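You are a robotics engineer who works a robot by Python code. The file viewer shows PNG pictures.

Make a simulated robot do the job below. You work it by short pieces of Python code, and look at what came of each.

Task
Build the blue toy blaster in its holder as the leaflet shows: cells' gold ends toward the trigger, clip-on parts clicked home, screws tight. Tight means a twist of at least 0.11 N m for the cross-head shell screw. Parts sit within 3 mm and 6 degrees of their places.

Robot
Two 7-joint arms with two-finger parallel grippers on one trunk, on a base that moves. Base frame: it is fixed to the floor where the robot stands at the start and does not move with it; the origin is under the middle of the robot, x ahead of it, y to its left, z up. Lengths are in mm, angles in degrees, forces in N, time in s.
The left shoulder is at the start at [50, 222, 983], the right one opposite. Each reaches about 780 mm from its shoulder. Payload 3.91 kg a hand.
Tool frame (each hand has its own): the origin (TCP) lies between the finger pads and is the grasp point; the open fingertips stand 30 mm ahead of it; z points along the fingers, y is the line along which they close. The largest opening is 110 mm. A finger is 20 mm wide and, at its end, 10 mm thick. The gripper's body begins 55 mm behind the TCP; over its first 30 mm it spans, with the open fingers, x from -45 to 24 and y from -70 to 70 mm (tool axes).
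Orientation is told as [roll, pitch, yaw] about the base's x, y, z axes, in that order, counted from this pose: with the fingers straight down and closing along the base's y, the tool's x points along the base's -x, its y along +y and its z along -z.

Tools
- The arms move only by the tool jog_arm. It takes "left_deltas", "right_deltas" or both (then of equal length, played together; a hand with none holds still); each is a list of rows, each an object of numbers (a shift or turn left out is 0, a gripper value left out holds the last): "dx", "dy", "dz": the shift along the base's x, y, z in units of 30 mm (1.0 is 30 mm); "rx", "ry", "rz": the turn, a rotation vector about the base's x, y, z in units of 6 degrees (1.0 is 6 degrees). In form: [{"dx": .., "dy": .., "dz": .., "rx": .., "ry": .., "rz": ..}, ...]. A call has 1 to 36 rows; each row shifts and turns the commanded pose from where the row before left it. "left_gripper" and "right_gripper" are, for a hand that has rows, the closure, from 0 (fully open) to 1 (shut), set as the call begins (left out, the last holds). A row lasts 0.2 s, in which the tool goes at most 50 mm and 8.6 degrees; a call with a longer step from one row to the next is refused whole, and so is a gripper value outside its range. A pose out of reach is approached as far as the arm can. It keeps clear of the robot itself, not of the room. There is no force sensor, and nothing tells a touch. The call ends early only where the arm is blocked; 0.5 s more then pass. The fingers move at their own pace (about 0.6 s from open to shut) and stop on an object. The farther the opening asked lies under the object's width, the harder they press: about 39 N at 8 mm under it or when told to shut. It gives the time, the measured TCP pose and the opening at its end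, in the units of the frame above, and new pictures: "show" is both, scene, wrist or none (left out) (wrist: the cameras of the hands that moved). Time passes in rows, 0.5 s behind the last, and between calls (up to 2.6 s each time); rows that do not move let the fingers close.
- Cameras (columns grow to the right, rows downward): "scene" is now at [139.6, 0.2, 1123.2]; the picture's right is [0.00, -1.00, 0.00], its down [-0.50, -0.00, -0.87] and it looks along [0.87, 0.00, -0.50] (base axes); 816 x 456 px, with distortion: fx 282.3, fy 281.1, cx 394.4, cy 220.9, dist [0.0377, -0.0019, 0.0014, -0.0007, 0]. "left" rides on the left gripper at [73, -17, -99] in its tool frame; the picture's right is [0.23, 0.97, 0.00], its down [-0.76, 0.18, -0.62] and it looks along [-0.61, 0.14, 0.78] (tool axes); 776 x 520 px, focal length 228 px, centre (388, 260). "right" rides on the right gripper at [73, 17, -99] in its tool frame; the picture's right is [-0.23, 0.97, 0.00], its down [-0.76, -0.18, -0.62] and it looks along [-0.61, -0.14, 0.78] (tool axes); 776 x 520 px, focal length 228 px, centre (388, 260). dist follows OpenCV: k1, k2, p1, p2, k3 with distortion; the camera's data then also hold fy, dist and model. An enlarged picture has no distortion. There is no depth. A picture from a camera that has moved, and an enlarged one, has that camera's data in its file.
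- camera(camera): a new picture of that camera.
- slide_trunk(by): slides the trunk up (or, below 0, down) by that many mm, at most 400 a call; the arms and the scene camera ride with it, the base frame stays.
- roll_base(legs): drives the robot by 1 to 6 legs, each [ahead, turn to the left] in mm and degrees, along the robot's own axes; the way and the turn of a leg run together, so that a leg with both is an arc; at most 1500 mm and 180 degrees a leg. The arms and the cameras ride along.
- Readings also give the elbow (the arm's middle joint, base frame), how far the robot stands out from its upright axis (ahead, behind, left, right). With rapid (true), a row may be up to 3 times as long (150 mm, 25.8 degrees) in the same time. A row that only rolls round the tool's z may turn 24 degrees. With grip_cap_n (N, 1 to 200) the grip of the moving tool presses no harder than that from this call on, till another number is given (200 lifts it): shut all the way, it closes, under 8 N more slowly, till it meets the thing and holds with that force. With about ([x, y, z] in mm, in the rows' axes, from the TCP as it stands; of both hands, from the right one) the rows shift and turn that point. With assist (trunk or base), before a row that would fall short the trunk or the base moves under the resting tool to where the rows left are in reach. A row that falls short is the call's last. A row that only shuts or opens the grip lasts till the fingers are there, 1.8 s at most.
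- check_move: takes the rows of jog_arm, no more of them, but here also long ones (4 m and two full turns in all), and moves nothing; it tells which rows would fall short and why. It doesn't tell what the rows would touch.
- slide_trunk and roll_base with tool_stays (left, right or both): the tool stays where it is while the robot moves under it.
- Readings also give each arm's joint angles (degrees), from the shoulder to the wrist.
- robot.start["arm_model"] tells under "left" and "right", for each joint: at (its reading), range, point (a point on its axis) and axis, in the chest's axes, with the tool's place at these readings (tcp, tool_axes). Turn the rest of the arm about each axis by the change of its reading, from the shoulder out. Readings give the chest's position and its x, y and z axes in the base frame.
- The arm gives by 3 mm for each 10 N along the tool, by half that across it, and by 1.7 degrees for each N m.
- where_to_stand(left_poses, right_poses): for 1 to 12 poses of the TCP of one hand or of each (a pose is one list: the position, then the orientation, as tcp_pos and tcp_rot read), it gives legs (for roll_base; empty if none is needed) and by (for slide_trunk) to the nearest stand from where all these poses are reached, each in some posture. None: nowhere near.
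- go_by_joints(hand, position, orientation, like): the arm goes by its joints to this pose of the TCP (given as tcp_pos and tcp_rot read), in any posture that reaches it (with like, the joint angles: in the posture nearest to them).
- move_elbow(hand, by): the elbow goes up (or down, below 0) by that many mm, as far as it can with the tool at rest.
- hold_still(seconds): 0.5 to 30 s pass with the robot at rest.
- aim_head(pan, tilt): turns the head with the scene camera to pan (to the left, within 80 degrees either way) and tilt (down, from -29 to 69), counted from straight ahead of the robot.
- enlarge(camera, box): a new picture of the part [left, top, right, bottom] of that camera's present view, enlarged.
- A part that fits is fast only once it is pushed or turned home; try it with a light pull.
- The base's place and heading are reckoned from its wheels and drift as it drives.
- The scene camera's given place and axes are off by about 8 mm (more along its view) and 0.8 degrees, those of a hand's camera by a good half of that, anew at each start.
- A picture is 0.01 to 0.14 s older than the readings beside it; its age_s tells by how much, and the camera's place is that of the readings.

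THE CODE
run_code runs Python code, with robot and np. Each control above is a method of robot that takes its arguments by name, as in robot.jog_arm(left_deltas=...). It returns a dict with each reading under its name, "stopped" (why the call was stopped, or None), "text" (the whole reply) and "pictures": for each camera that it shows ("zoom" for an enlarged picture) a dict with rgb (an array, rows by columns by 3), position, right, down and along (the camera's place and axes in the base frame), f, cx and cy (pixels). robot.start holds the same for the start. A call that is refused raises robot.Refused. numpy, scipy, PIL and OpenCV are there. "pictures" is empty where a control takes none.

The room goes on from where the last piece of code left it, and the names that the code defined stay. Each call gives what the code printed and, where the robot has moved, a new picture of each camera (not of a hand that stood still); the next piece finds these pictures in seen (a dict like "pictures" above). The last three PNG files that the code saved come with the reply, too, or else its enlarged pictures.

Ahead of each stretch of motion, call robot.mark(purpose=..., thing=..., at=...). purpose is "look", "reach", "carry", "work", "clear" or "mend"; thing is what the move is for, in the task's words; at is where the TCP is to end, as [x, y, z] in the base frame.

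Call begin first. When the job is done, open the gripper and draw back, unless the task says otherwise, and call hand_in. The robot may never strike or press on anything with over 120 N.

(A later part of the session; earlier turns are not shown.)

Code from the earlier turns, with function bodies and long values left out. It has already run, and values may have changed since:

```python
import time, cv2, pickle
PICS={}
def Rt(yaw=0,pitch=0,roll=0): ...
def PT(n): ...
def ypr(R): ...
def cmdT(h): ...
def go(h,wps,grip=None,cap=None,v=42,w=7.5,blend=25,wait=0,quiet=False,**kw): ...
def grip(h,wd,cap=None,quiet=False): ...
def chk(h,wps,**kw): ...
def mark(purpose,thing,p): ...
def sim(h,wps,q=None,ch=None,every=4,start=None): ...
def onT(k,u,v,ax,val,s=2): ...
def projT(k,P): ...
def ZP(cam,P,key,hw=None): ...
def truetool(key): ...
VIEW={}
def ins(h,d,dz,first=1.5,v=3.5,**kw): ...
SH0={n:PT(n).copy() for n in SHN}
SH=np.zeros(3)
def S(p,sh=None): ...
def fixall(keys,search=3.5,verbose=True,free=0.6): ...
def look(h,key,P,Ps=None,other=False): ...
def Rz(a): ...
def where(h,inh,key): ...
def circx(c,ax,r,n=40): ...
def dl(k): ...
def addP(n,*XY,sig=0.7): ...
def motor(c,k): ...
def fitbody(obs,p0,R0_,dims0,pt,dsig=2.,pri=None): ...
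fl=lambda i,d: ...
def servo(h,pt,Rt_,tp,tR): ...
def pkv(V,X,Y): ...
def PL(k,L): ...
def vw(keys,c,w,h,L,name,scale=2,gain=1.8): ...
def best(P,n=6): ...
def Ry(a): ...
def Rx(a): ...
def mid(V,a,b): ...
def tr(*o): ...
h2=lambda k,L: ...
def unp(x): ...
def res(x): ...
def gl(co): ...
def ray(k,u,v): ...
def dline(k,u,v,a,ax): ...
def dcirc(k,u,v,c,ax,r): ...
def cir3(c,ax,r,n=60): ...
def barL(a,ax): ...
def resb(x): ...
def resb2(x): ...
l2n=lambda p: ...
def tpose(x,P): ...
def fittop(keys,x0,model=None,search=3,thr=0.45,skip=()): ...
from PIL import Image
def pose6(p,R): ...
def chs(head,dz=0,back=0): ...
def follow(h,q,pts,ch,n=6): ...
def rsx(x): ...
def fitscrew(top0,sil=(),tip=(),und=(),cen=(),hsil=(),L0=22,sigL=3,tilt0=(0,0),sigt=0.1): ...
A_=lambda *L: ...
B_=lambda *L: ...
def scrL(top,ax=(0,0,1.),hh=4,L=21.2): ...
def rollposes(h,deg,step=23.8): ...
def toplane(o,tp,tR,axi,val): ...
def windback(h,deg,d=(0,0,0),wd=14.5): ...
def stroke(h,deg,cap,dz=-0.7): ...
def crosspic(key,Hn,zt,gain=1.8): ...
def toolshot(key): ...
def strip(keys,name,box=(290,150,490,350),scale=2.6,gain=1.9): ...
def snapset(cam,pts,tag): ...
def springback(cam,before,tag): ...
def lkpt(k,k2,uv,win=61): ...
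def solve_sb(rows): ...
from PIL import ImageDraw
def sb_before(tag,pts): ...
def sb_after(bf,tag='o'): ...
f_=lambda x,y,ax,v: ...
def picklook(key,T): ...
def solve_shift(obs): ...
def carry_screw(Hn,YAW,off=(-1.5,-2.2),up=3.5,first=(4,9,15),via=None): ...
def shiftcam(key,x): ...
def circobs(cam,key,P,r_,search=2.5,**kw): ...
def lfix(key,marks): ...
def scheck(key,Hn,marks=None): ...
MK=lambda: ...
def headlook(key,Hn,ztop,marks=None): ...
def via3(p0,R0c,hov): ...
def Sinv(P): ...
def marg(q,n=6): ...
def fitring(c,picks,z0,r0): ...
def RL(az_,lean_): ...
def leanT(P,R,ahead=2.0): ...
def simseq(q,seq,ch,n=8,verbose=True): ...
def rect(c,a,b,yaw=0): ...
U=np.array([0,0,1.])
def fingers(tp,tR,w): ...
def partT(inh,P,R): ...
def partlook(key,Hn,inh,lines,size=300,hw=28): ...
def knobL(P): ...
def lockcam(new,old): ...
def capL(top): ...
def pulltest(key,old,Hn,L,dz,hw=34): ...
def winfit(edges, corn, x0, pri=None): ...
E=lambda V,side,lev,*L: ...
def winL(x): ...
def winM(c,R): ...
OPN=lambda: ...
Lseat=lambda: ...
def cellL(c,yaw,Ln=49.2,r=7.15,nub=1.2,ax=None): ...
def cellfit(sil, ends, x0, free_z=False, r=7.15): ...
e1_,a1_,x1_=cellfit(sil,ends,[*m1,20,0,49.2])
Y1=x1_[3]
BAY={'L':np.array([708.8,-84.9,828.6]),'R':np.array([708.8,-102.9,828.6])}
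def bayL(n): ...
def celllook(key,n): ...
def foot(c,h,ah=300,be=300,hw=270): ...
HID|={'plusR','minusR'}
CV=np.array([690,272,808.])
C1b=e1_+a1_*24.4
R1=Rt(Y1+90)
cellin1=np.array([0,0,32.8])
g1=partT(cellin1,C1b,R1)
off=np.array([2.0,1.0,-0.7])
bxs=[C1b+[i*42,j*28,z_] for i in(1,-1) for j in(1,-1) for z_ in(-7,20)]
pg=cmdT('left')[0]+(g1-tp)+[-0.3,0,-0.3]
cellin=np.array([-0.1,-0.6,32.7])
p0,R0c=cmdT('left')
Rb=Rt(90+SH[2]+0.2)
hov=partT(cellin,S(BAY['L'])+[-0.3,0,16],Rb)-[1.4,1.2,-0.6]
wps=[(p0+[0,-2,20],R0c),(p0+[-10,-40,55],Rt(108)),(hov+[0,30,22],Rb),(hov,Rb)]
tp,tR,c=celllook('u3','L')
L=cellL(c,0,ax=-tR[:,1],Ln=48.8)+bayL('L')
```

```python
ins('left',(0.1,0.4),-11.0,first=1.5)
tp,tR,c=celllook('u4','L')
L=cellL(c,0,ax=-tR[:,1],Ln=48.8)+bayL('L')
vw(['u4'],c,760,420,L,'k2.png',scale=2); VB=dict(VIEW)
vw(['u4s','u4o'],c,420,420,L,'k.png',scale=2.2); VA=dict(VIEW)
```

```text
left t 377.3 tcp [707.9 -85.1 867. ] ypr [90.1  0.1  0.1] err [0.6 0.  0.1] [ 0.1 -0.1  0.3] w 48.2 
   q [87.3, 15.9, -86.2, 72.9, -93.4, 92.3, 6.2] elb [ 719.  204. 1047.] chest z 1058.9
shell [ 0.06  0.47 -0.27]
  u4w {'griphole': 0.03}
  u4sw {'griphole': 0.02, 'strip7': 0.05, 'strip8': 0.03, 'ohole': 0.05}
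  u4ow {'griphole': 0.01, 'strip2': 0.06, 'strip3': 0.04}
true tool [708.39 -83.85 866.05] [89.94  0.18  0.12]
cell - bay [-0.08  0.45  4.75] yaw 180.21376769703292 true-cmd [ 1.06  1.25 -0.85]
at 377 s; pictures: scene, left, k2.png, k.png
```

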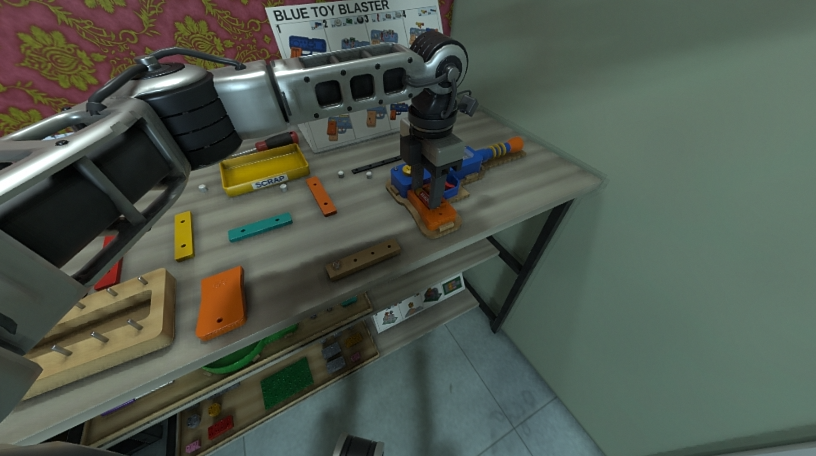

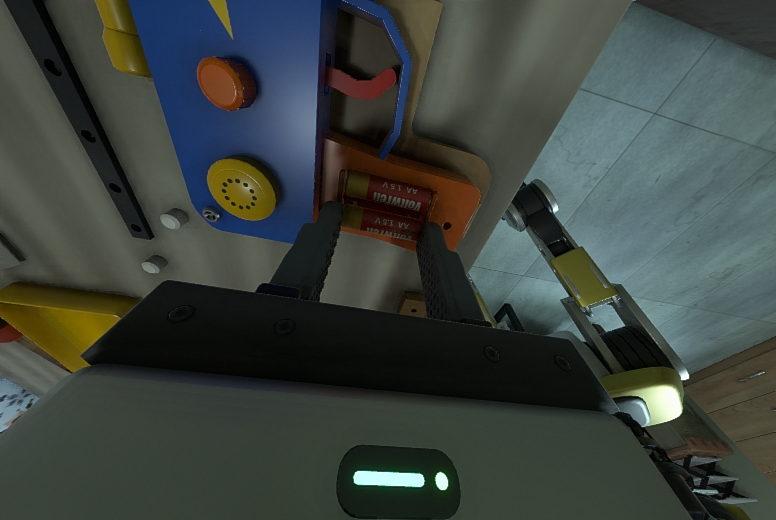

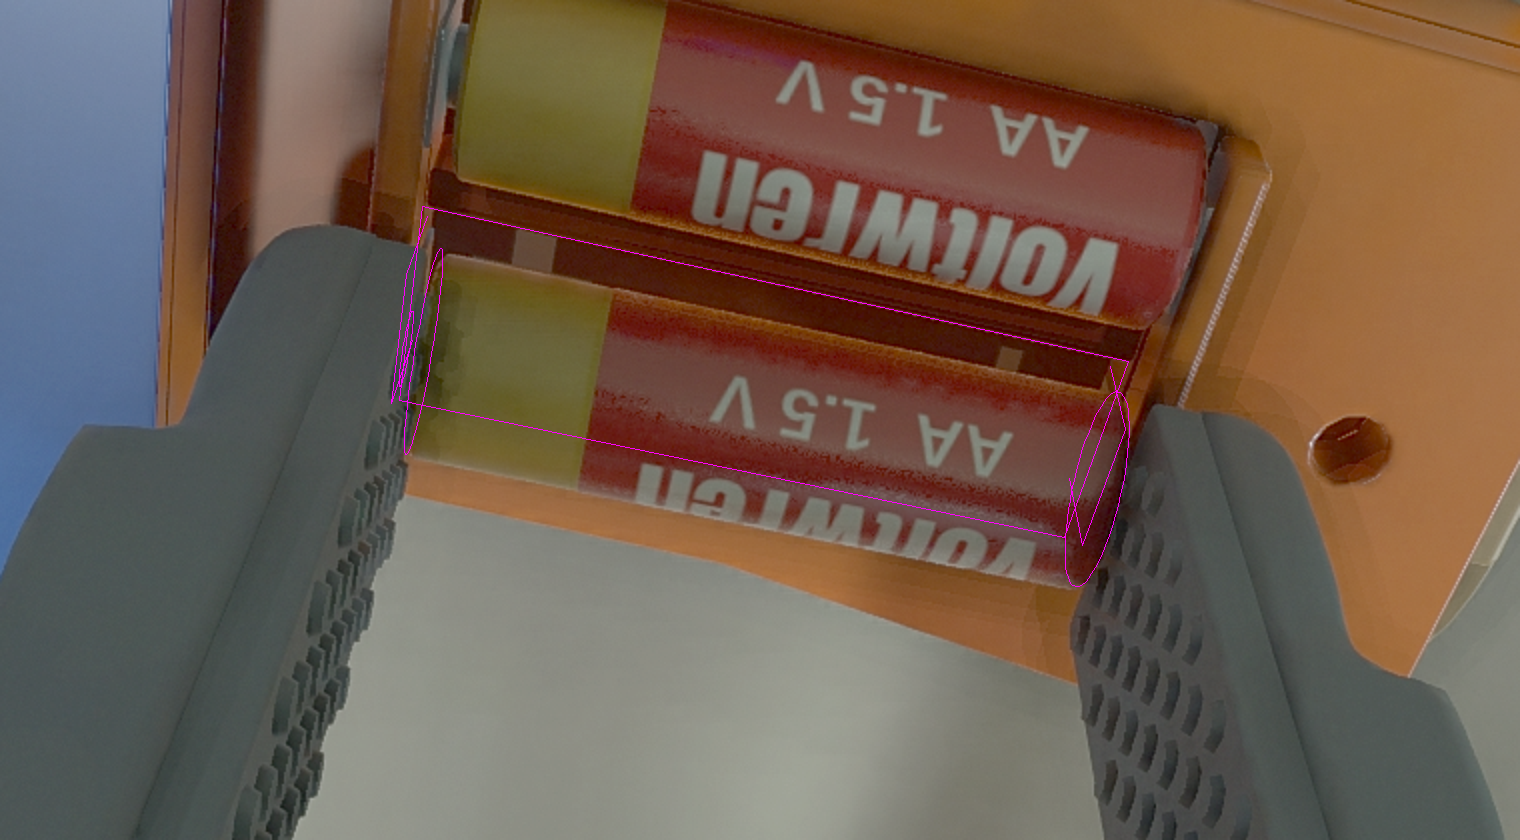

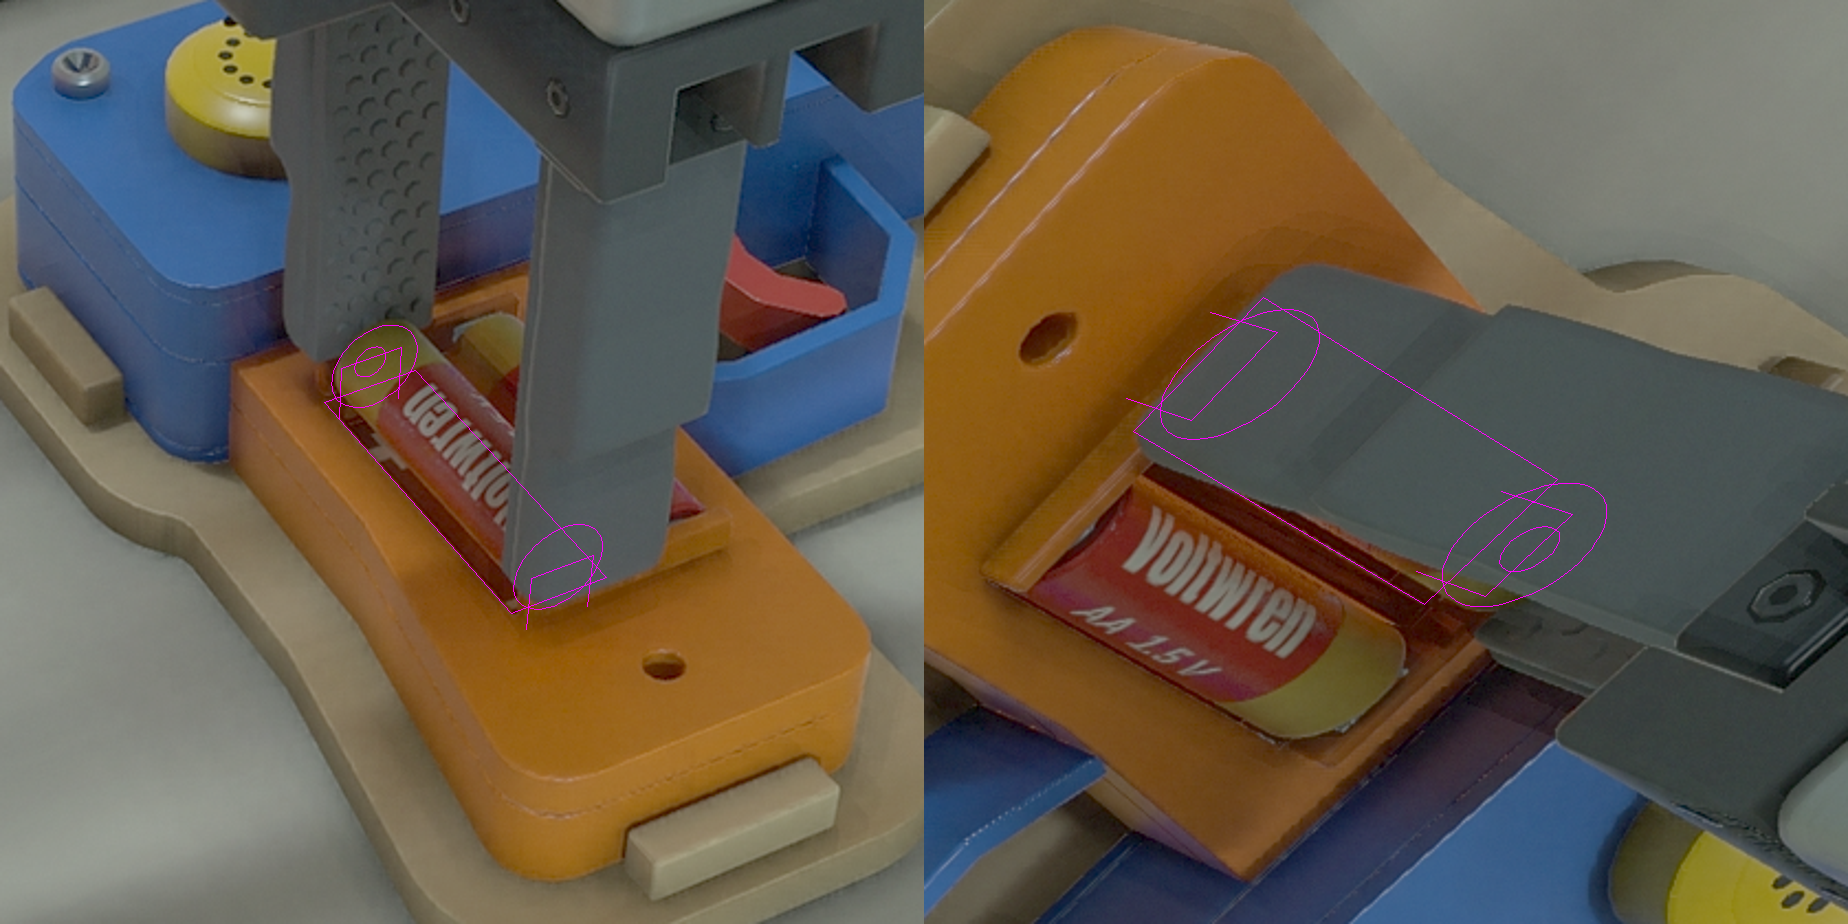

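```python
p0,R0c=cmdT('left')
mark('work','AA cell',np.r_[p0[:2],862])
grip('left',53.5,cap=18,quiet=True)
up=np.r_[p0[:2]+[0.4,-0.4],877.0]
go('left',[(up,R0c)],v=8,quiet=True)
grip('left',22,quiet=True)
go('left',[(np.r_[up[:2],862.0],R0c)],v=3.5,wait=1)
tp,tR,c=celllook('u5','L')
L=cellL(S(BAY['L']),SH[2],Ln=48.8)+cellL(S(BAY['R']),SH[2],Ln=48.8)
vw(['u5'],S(BAY['L']),760,420,L,'k2.png',scale=2); VB=dict(VIEW)
vw(['u5s','u5o'],S(BAY['L']),420,420,L,'k.png',scale=2.2); VA=dict(VIEW)
```

```text
left t 382.6 tcp [707.3 -85.1 865.5] ypr [90.1  0.2 -0.3] err [-0.4  0.3  3.5] [-0.3 -0.2  0.3] w 22.4 
   q [87.1, 16.0, -86.2, 72.9, -93.7, 91.9, 6.2] elb [ 717.  205. 1045.] chest z 1059.0
shell [-0.26  0.54 -0.17]
  u5w {'griphole': 0.04}
  u5sw {'griphole': 0.03, 'strip7': 0.1, 'strip8': 0.02, 'ohole': 0.05}
  u5ow {'griphole': 0.03, 'strip2': 0.13, 'strip3': 0.07}
true tool [709.05 -84.04 865.18] [90.    0.2  -0.17]
cell - bay [1.03 0.13 3.88] yaw -179.8259164046147 true-cmd [1.32 1.45 3.18]
at 383 s; pictures: scene, left, k2.png, k.png
```

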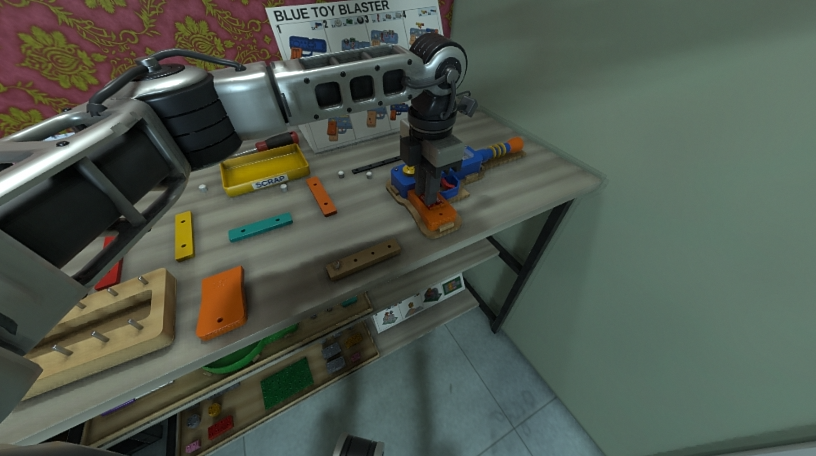

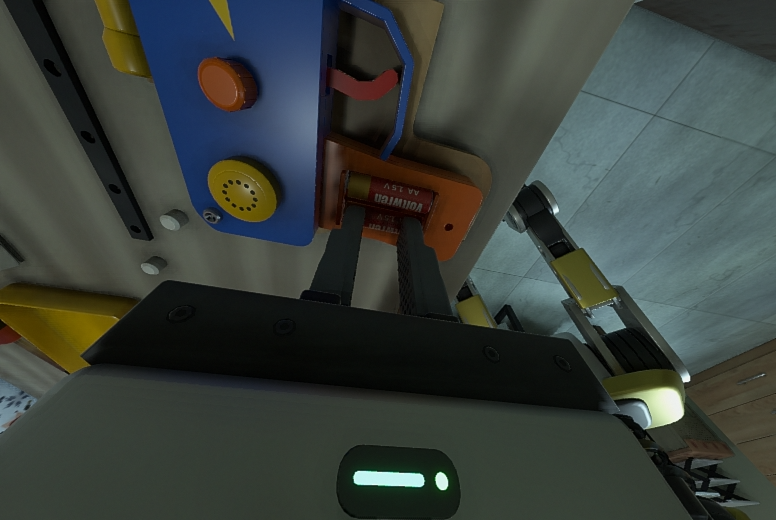

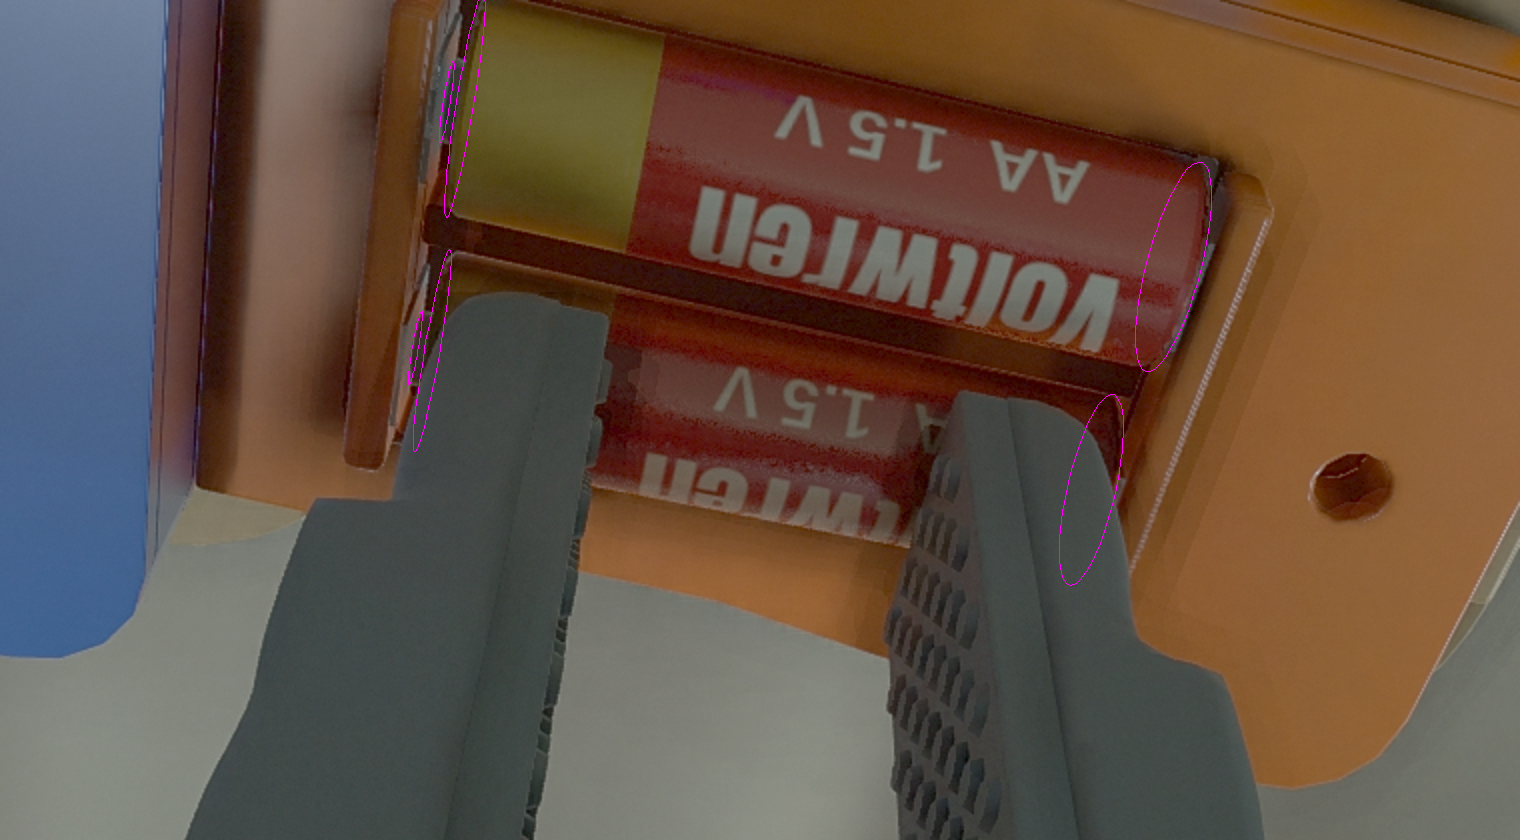

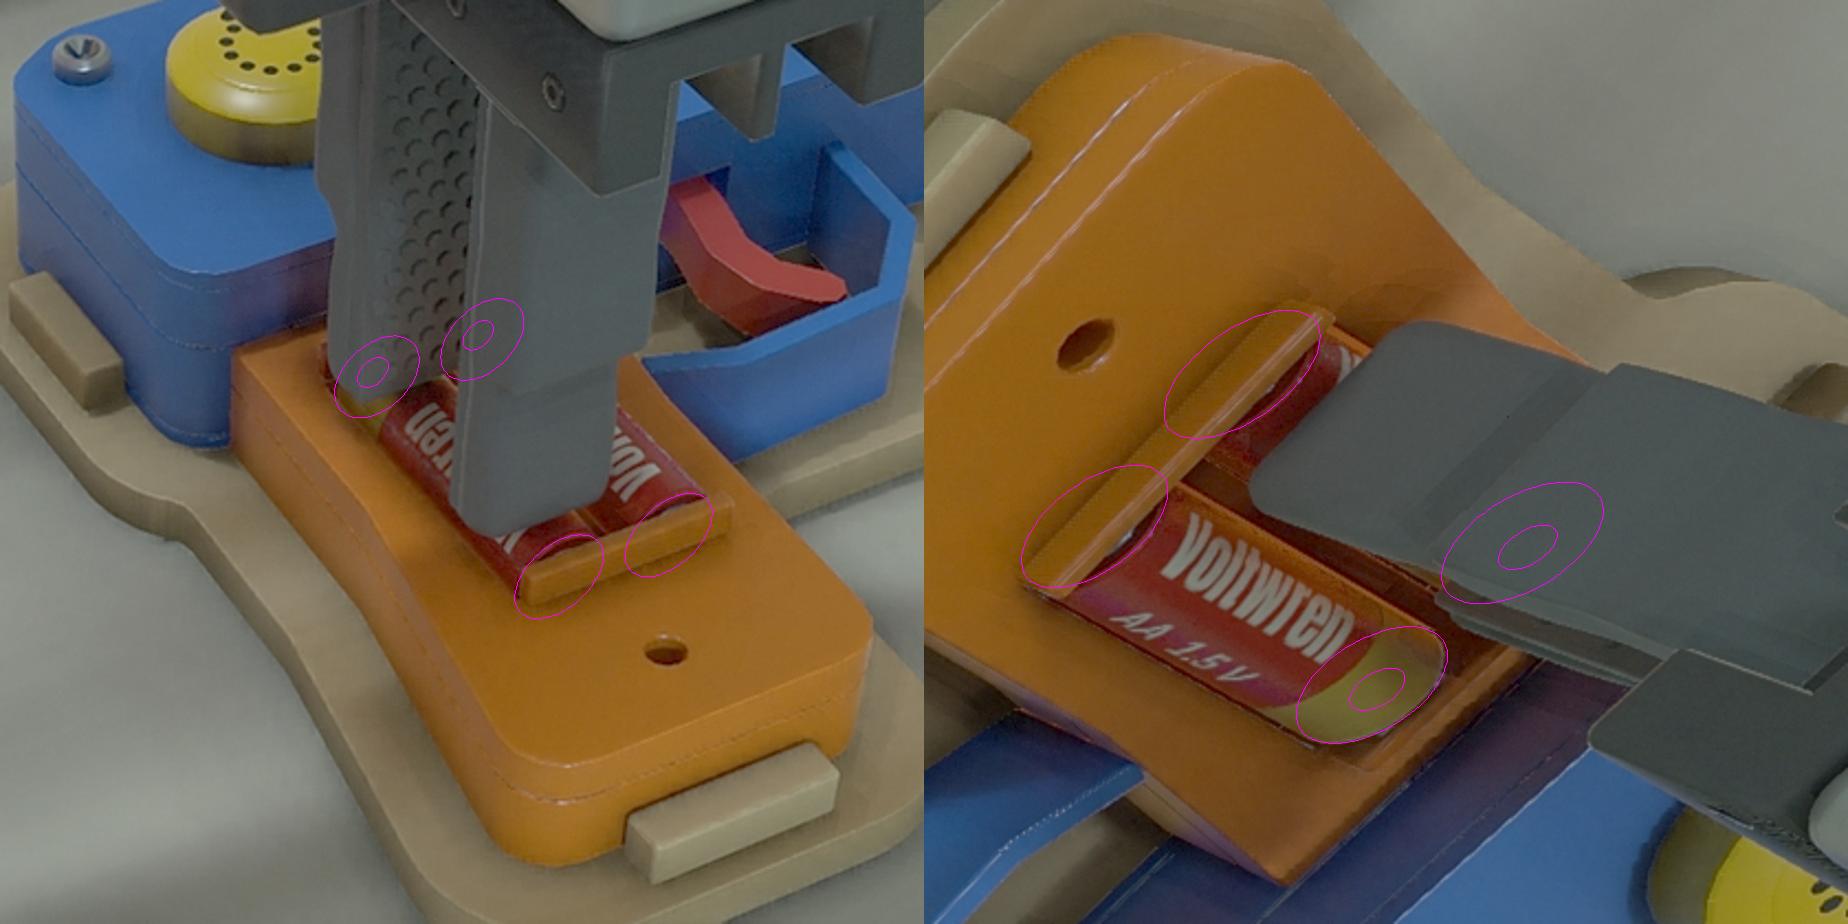

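```python
HID|={'plusL','minusL'}
def orth(key,zz,ur,vr,res=0.1,sh=None,gain=1.8,T=None):
    us=np.arange(ur[1],ur[0],-res); vs=np.arange(vr[1],vr[0],-res); UU,VV=np.meshgrid(us,vs,indexing='ij'); P=np.stack([UU,VV,np.full_like(UU,zz)],-1)
    if sh is not None: P=S(P,sh)
    if T is not None: P=T(P)
    uv=projT(key,P)-0.5
    im=cv2.remap(np.asarray(PICS[key]['rgb']),uv[...,0].astype(np.float32),uv[...,1].astype(np.float32),cv2.INTER_CUBIC)
    im=Image.fromarray(np.clip(im*gain,0,255).astype(np.uint8)); d=ImageDraw.Draw(im)
    for u_ in range(int(np.ceil(ur[0]/10))*10,int(ur[1]),10):
        y=(ur[1]-u_)/res; d.line([(0,y),(12,y)],fill=(255,255,255)); d.text((14,y-5),str(u_),fill=(255,255,255))
    for v_ in range(int(np.ceil(vr[0]/10))*10,int(vr[1]),10):
        x=(vr[1]-v_)/res; d.line([(x,0),(x,12)],fill=(255,255,255)); d.text((x-10,14),str(v_),fill=(255,255,255))
    return np.asarray(im)
hp,er=tr(('cvs',787/2,587/2),('sA',*projT('sA',[646.7,272,814]))); 
SHg=np.array([0.23,0.51,-0.39])
a=orth('grl',828.3,(635,760),(-135,-50),0.125,SHg); b=orth('cvs',812.5,(617,742),(227,312),0.125,gain=1.5)
Image.fromarray(np.hstack([a,b])).save('a.png')
vw(['cvs','cvl'],CV,560,460,[],'b.png',scale=1.7,gain=1.6); VA=dict(VIEW)
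vw(['sA','sB','l1b'],CV,300,300,[],'c.png',scale=2.2,gain=1.6); VB=dict(VIEW)
```

```text
at 383 s; pictures: a.png, b.png, c.png
```

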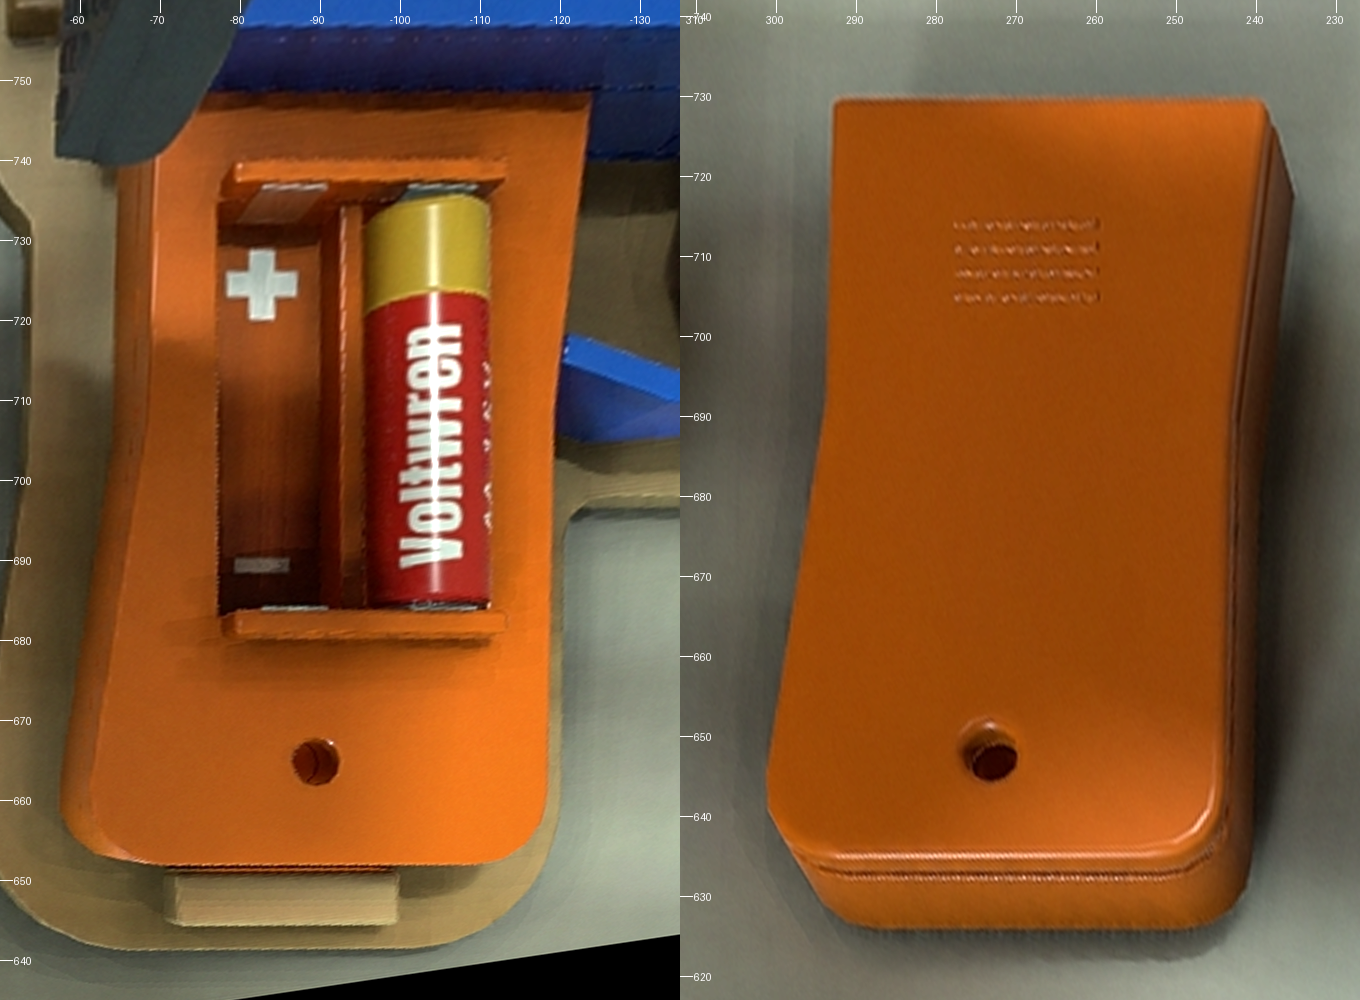

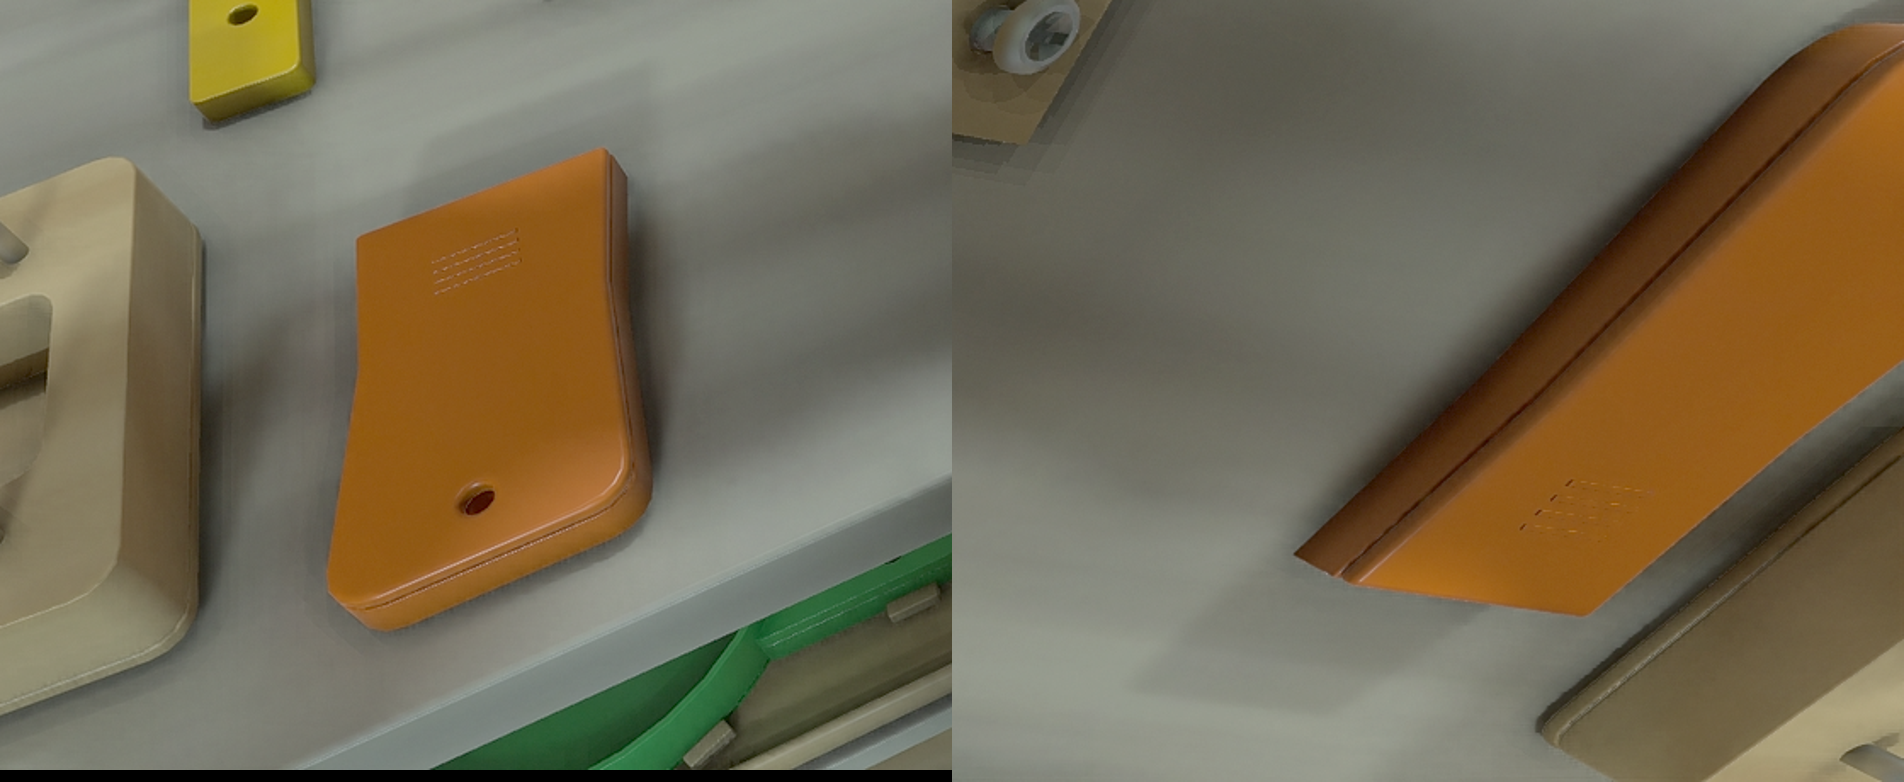

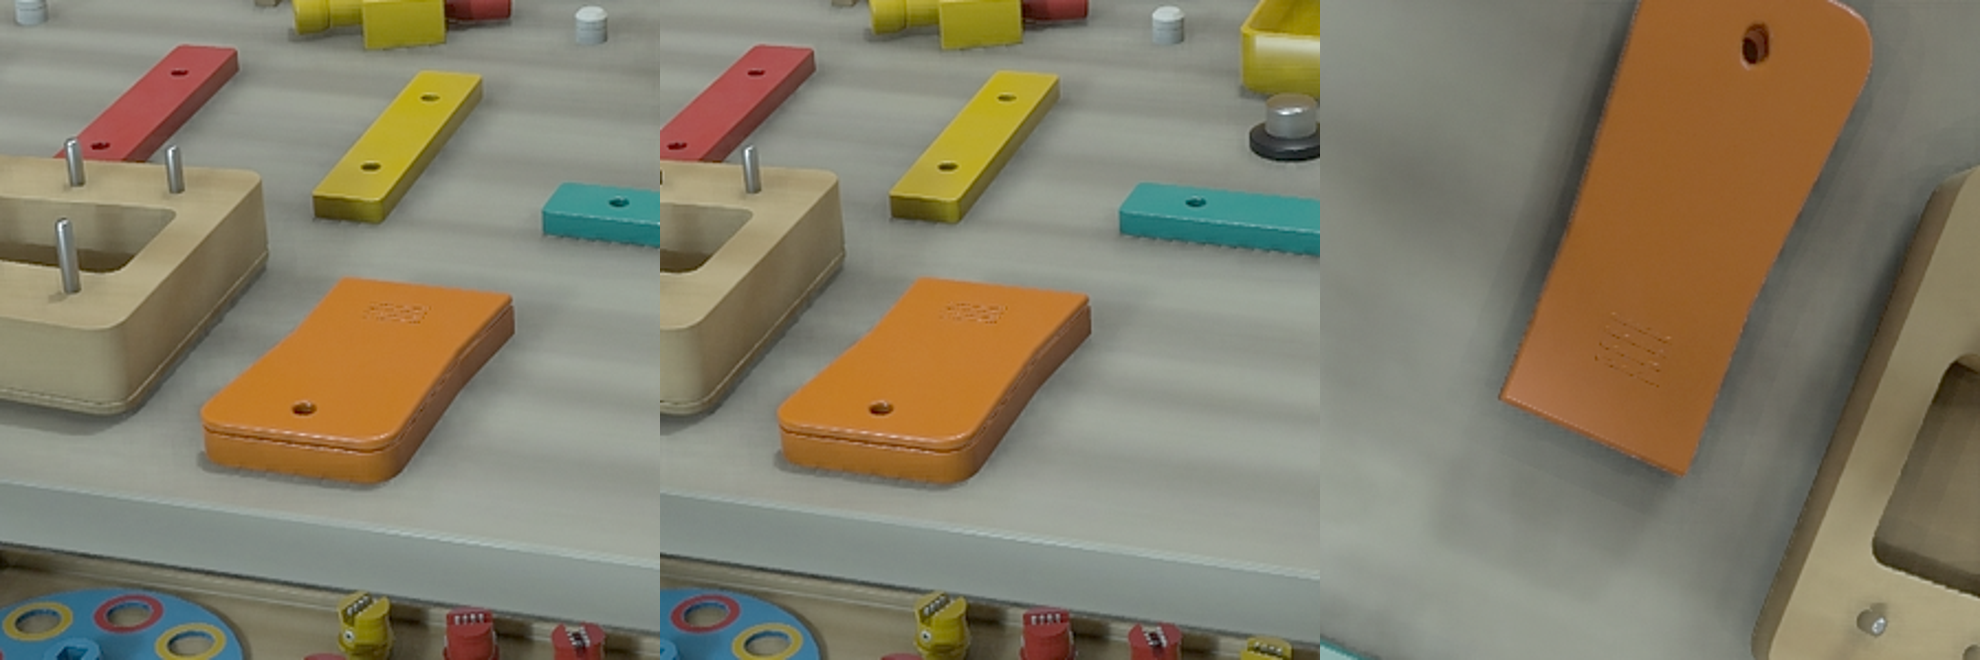

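```python
print('bottom corner',tr(pkv(VA,627,177),pkv(VA,1295,554),pkv(VB,514,330)))
print('top +v',tr(pkv(VA,357,239),pkv(VA,1588,615),pkv(VB,1683,474),pkv(VB,347,279)))
print('top -v',tr(pkv(VA,604,149),pkv(VA,1352,583),pkv(VB,1502,399),pkv(VB,512,296)))
hc,er=tr(pkv(VA,476,499),pkv(VB,1755,46),pkv(VB,304,407)); print('hole',hc,er)
print('frame',[onT(*pkv(VA,*p),2,800.3,1).round(0) for p in((202,260),(197,600))])
print('grip hole',SH0['griphole'])
GO=np.array([[748.3,-69.3],[710,-68.9],[702.5,-68.3],[682.5,-65],[661.3,-61.6],[655.6,-62.5],[652.2,-67],[652.1,-111.2],[656.2,-116.9],[662.5,-118.4],[697.5,-119.1],[710,-119.5],[748.3,-123.8],[748.3,-69.3]])
GH=SH0['griphole'].copy()
def covL(h,yaw,ht=12.5,R=None):
    R=Rz(yaw) if R is None else R
    o=np.c_[GO-GH[:2],np.zeros(len(GO))]
    return [h+o@R.T,h+(o-[0,0,ht])@R.T,cir3(h,R[:,2],3.0)]
vw(['cvs','cvl'],CV,560,460,covL(hc,0,hc[2]-800.3),'b.png',scale=1.7,gain=1.6); VA=dict(VIEW)
```

```text
bottom corner (array([728.  , 238.13, 801.59]), array([0.1, 0.4, 0.5]))
top +v (array([727.78, 291.64, 813.78]), array([0.5, 0.3, 0.2, 0.7]))
top -v (array([728.09, 238.7 , 813.36]), array([0.3, 0.1, 0.2, 0.2]))
hole [646.78 272.68 814.46] [0.2 0.3 0.3]
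frame [array([752., 331., 800.]), array([660., 330., 800.])]
grip hole [664.75 -89.43 828.31]
at 383 s; pictures: b.png
```

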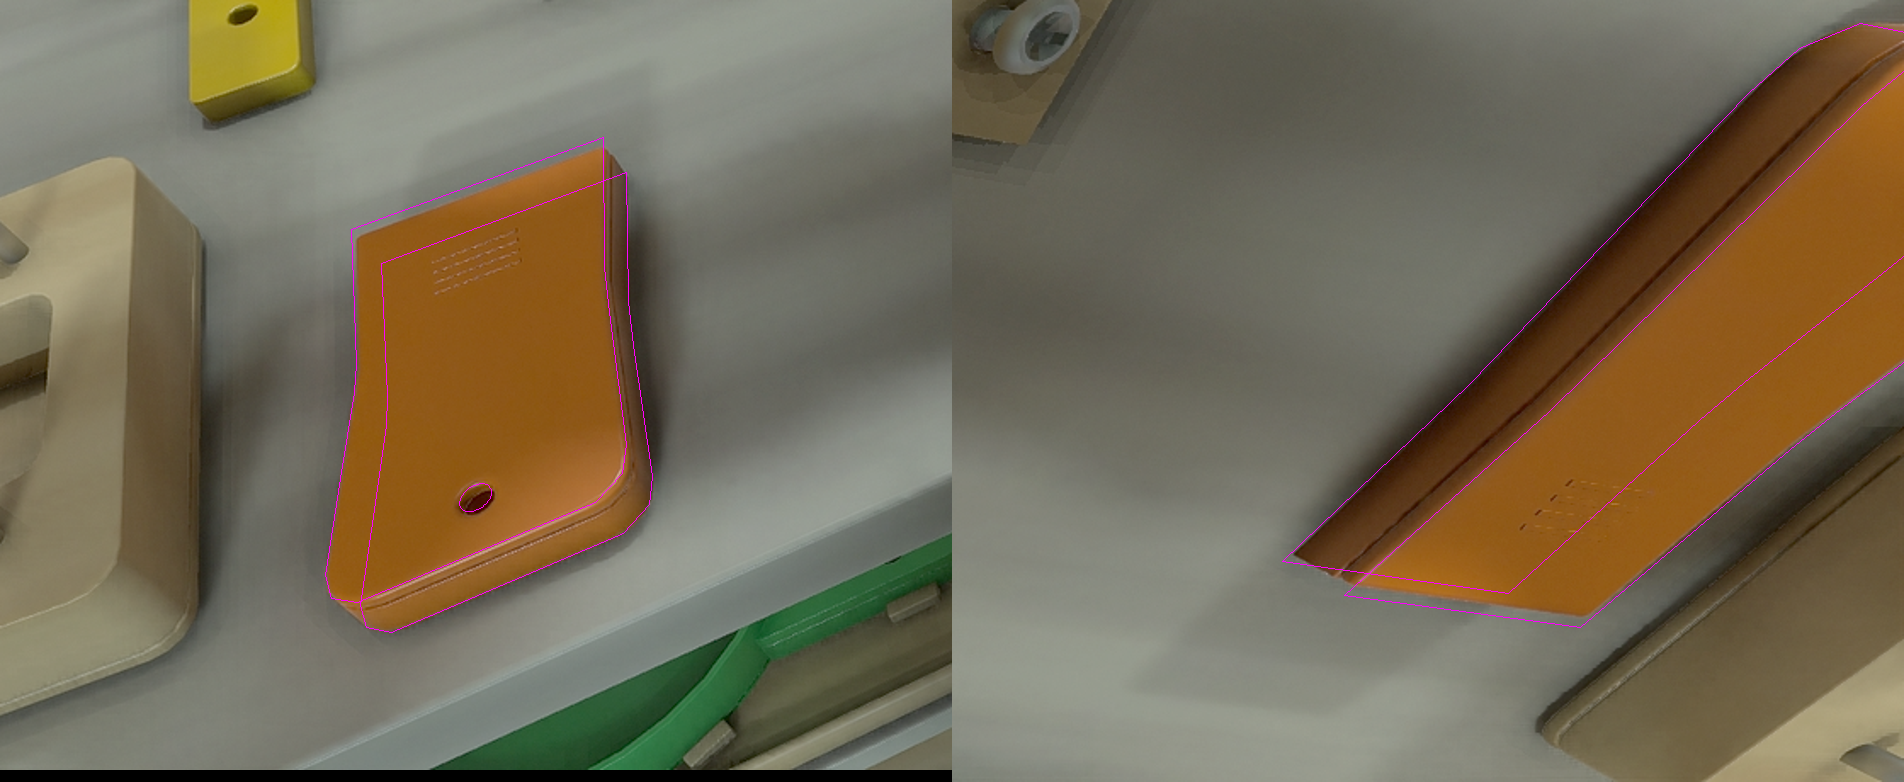

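```python
GO[[0,12,13],0]=746.3; GO[12,1]=-123.6
gc=np.array([hc[0]+43.25,hc[1]-4.57,834.3]); Rcv=Rt(-3.9); off=np.array([1.0,1.0,-0.8])
p0,R0c=cmdT('left')
wps=[(p0+[0,2,24],R0c),(p0+[0,45,42],Rt(80)),(gc+[3,-40,55],Rt(5)),(gc+16*U-off,Rcv)]
sim('left',wps,every=3); r_=chk('left',wps)
if 'every row' in r_['text']:
    mark('reach','grip cover',gc)
    go('left',wps,grip=63,wait=1,w=8.2,blend=15)
    bxs=[hc+[x,y,0] for x in(-16,85) for y in(-45,38)]
    ZP('left',bxs,'v1'); ZP('scene',bxs,'v1s'); ZP('scene',[PT(n) for n in('teal','teal2','yel1','yel2')],'v1t'); ZP('left',[PT(n) for n in('yel1','yel2','teal','teal2')],'v1w')
    ZP('scene',[PT(n) for n in('strip1','strip8','griphole','ohole')],'v1sw'); ZP('right',[PT(n) for n in('strip1','strip8','griphole')],'v1ow')
    fixall(['v1w','v1t','v1sw','v1ow']); tp,tR=truetool('v1'); print(tp-gc,ypr(tR),tp-cmdT('left')[0])
    L=covL(hc,0,14)+fingers(tp,tR,63)
    vw(['v1'],hc+[30,-4,0],776,520,L,'k2.png',scale=2); VB=dict(VIEW)
    vw(['v1s'],hc+[35,-4,0],560,456,L,'k.png',scale=2); VA=dict(VIEW)
```

```text
0 [708. -79. 881.] [ 89.  18. -85.  75. -92.  94.   7.] e0.0 elb [ 722.  209. 1053.]
3 [706.   0. 902.] [ 90.  33. -83.  95. -90.  96.  -9.] e0.0 elb [ 747.  284. 1060.]
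6 [701.  76. 898.] [ 88.  47. -83. 112. -89.  96. -28.] e0.0 elb [ 752.  358. 1056.]
9 [697. 152. 893.] [ 87.  62. -82. 125. -88.  96. -52.] e0.0 elb [ 736.  436. 1054.]
12 [693. 228. 885.] [ 85.  80. -81. 134. -88.  94. -81.] e0.0 elb [ 694.  516. 1056.]
14 [689. 267. 851.] [ 81.  90. -85. 138. -93.  87. -95.] e0.0 elb [ 661.  554. 1057.]
every row is in reach
left t 385.8 tcp [691.2 270.4 850.2] ypr [-3.9  0.2 -0.2] err [ 2.1  3.3 -0.9] [-0.2 -0.2 -0. ] w 62.3 
   q [78.3, 89.7, -82.8, 138.1, -93.6, 86.8, -96.0] elb [ 660.  556. 1058.] chest z 1058.9
shell [-0.21  0.57 -0.22]
  v1w {}
  v1t {'teal': 0.09, 'teal2': 0.12}
  v1sw {'griphole': 0.06, 'strip1': 0.03, 'strip2': 0.1, 'strip3': 0.11, 'strip7': 0.08, 'strip8': 0.09, 'ohole': 0.08, 'ohole2': 0.03}
  v1ow {'griphole': 0.07, 'strip1': 0.1, 'strip2': 0.06, 'strip3': 0.11, 'strip7': 0.19, 'strip8': 0.07}
[-0.33  2.03 17.  ] [-3.83  0.23 -0.29] [0.67 3.03 0.2 ]
at 386 s; pictures: scene, left, k2.png, k.png
```

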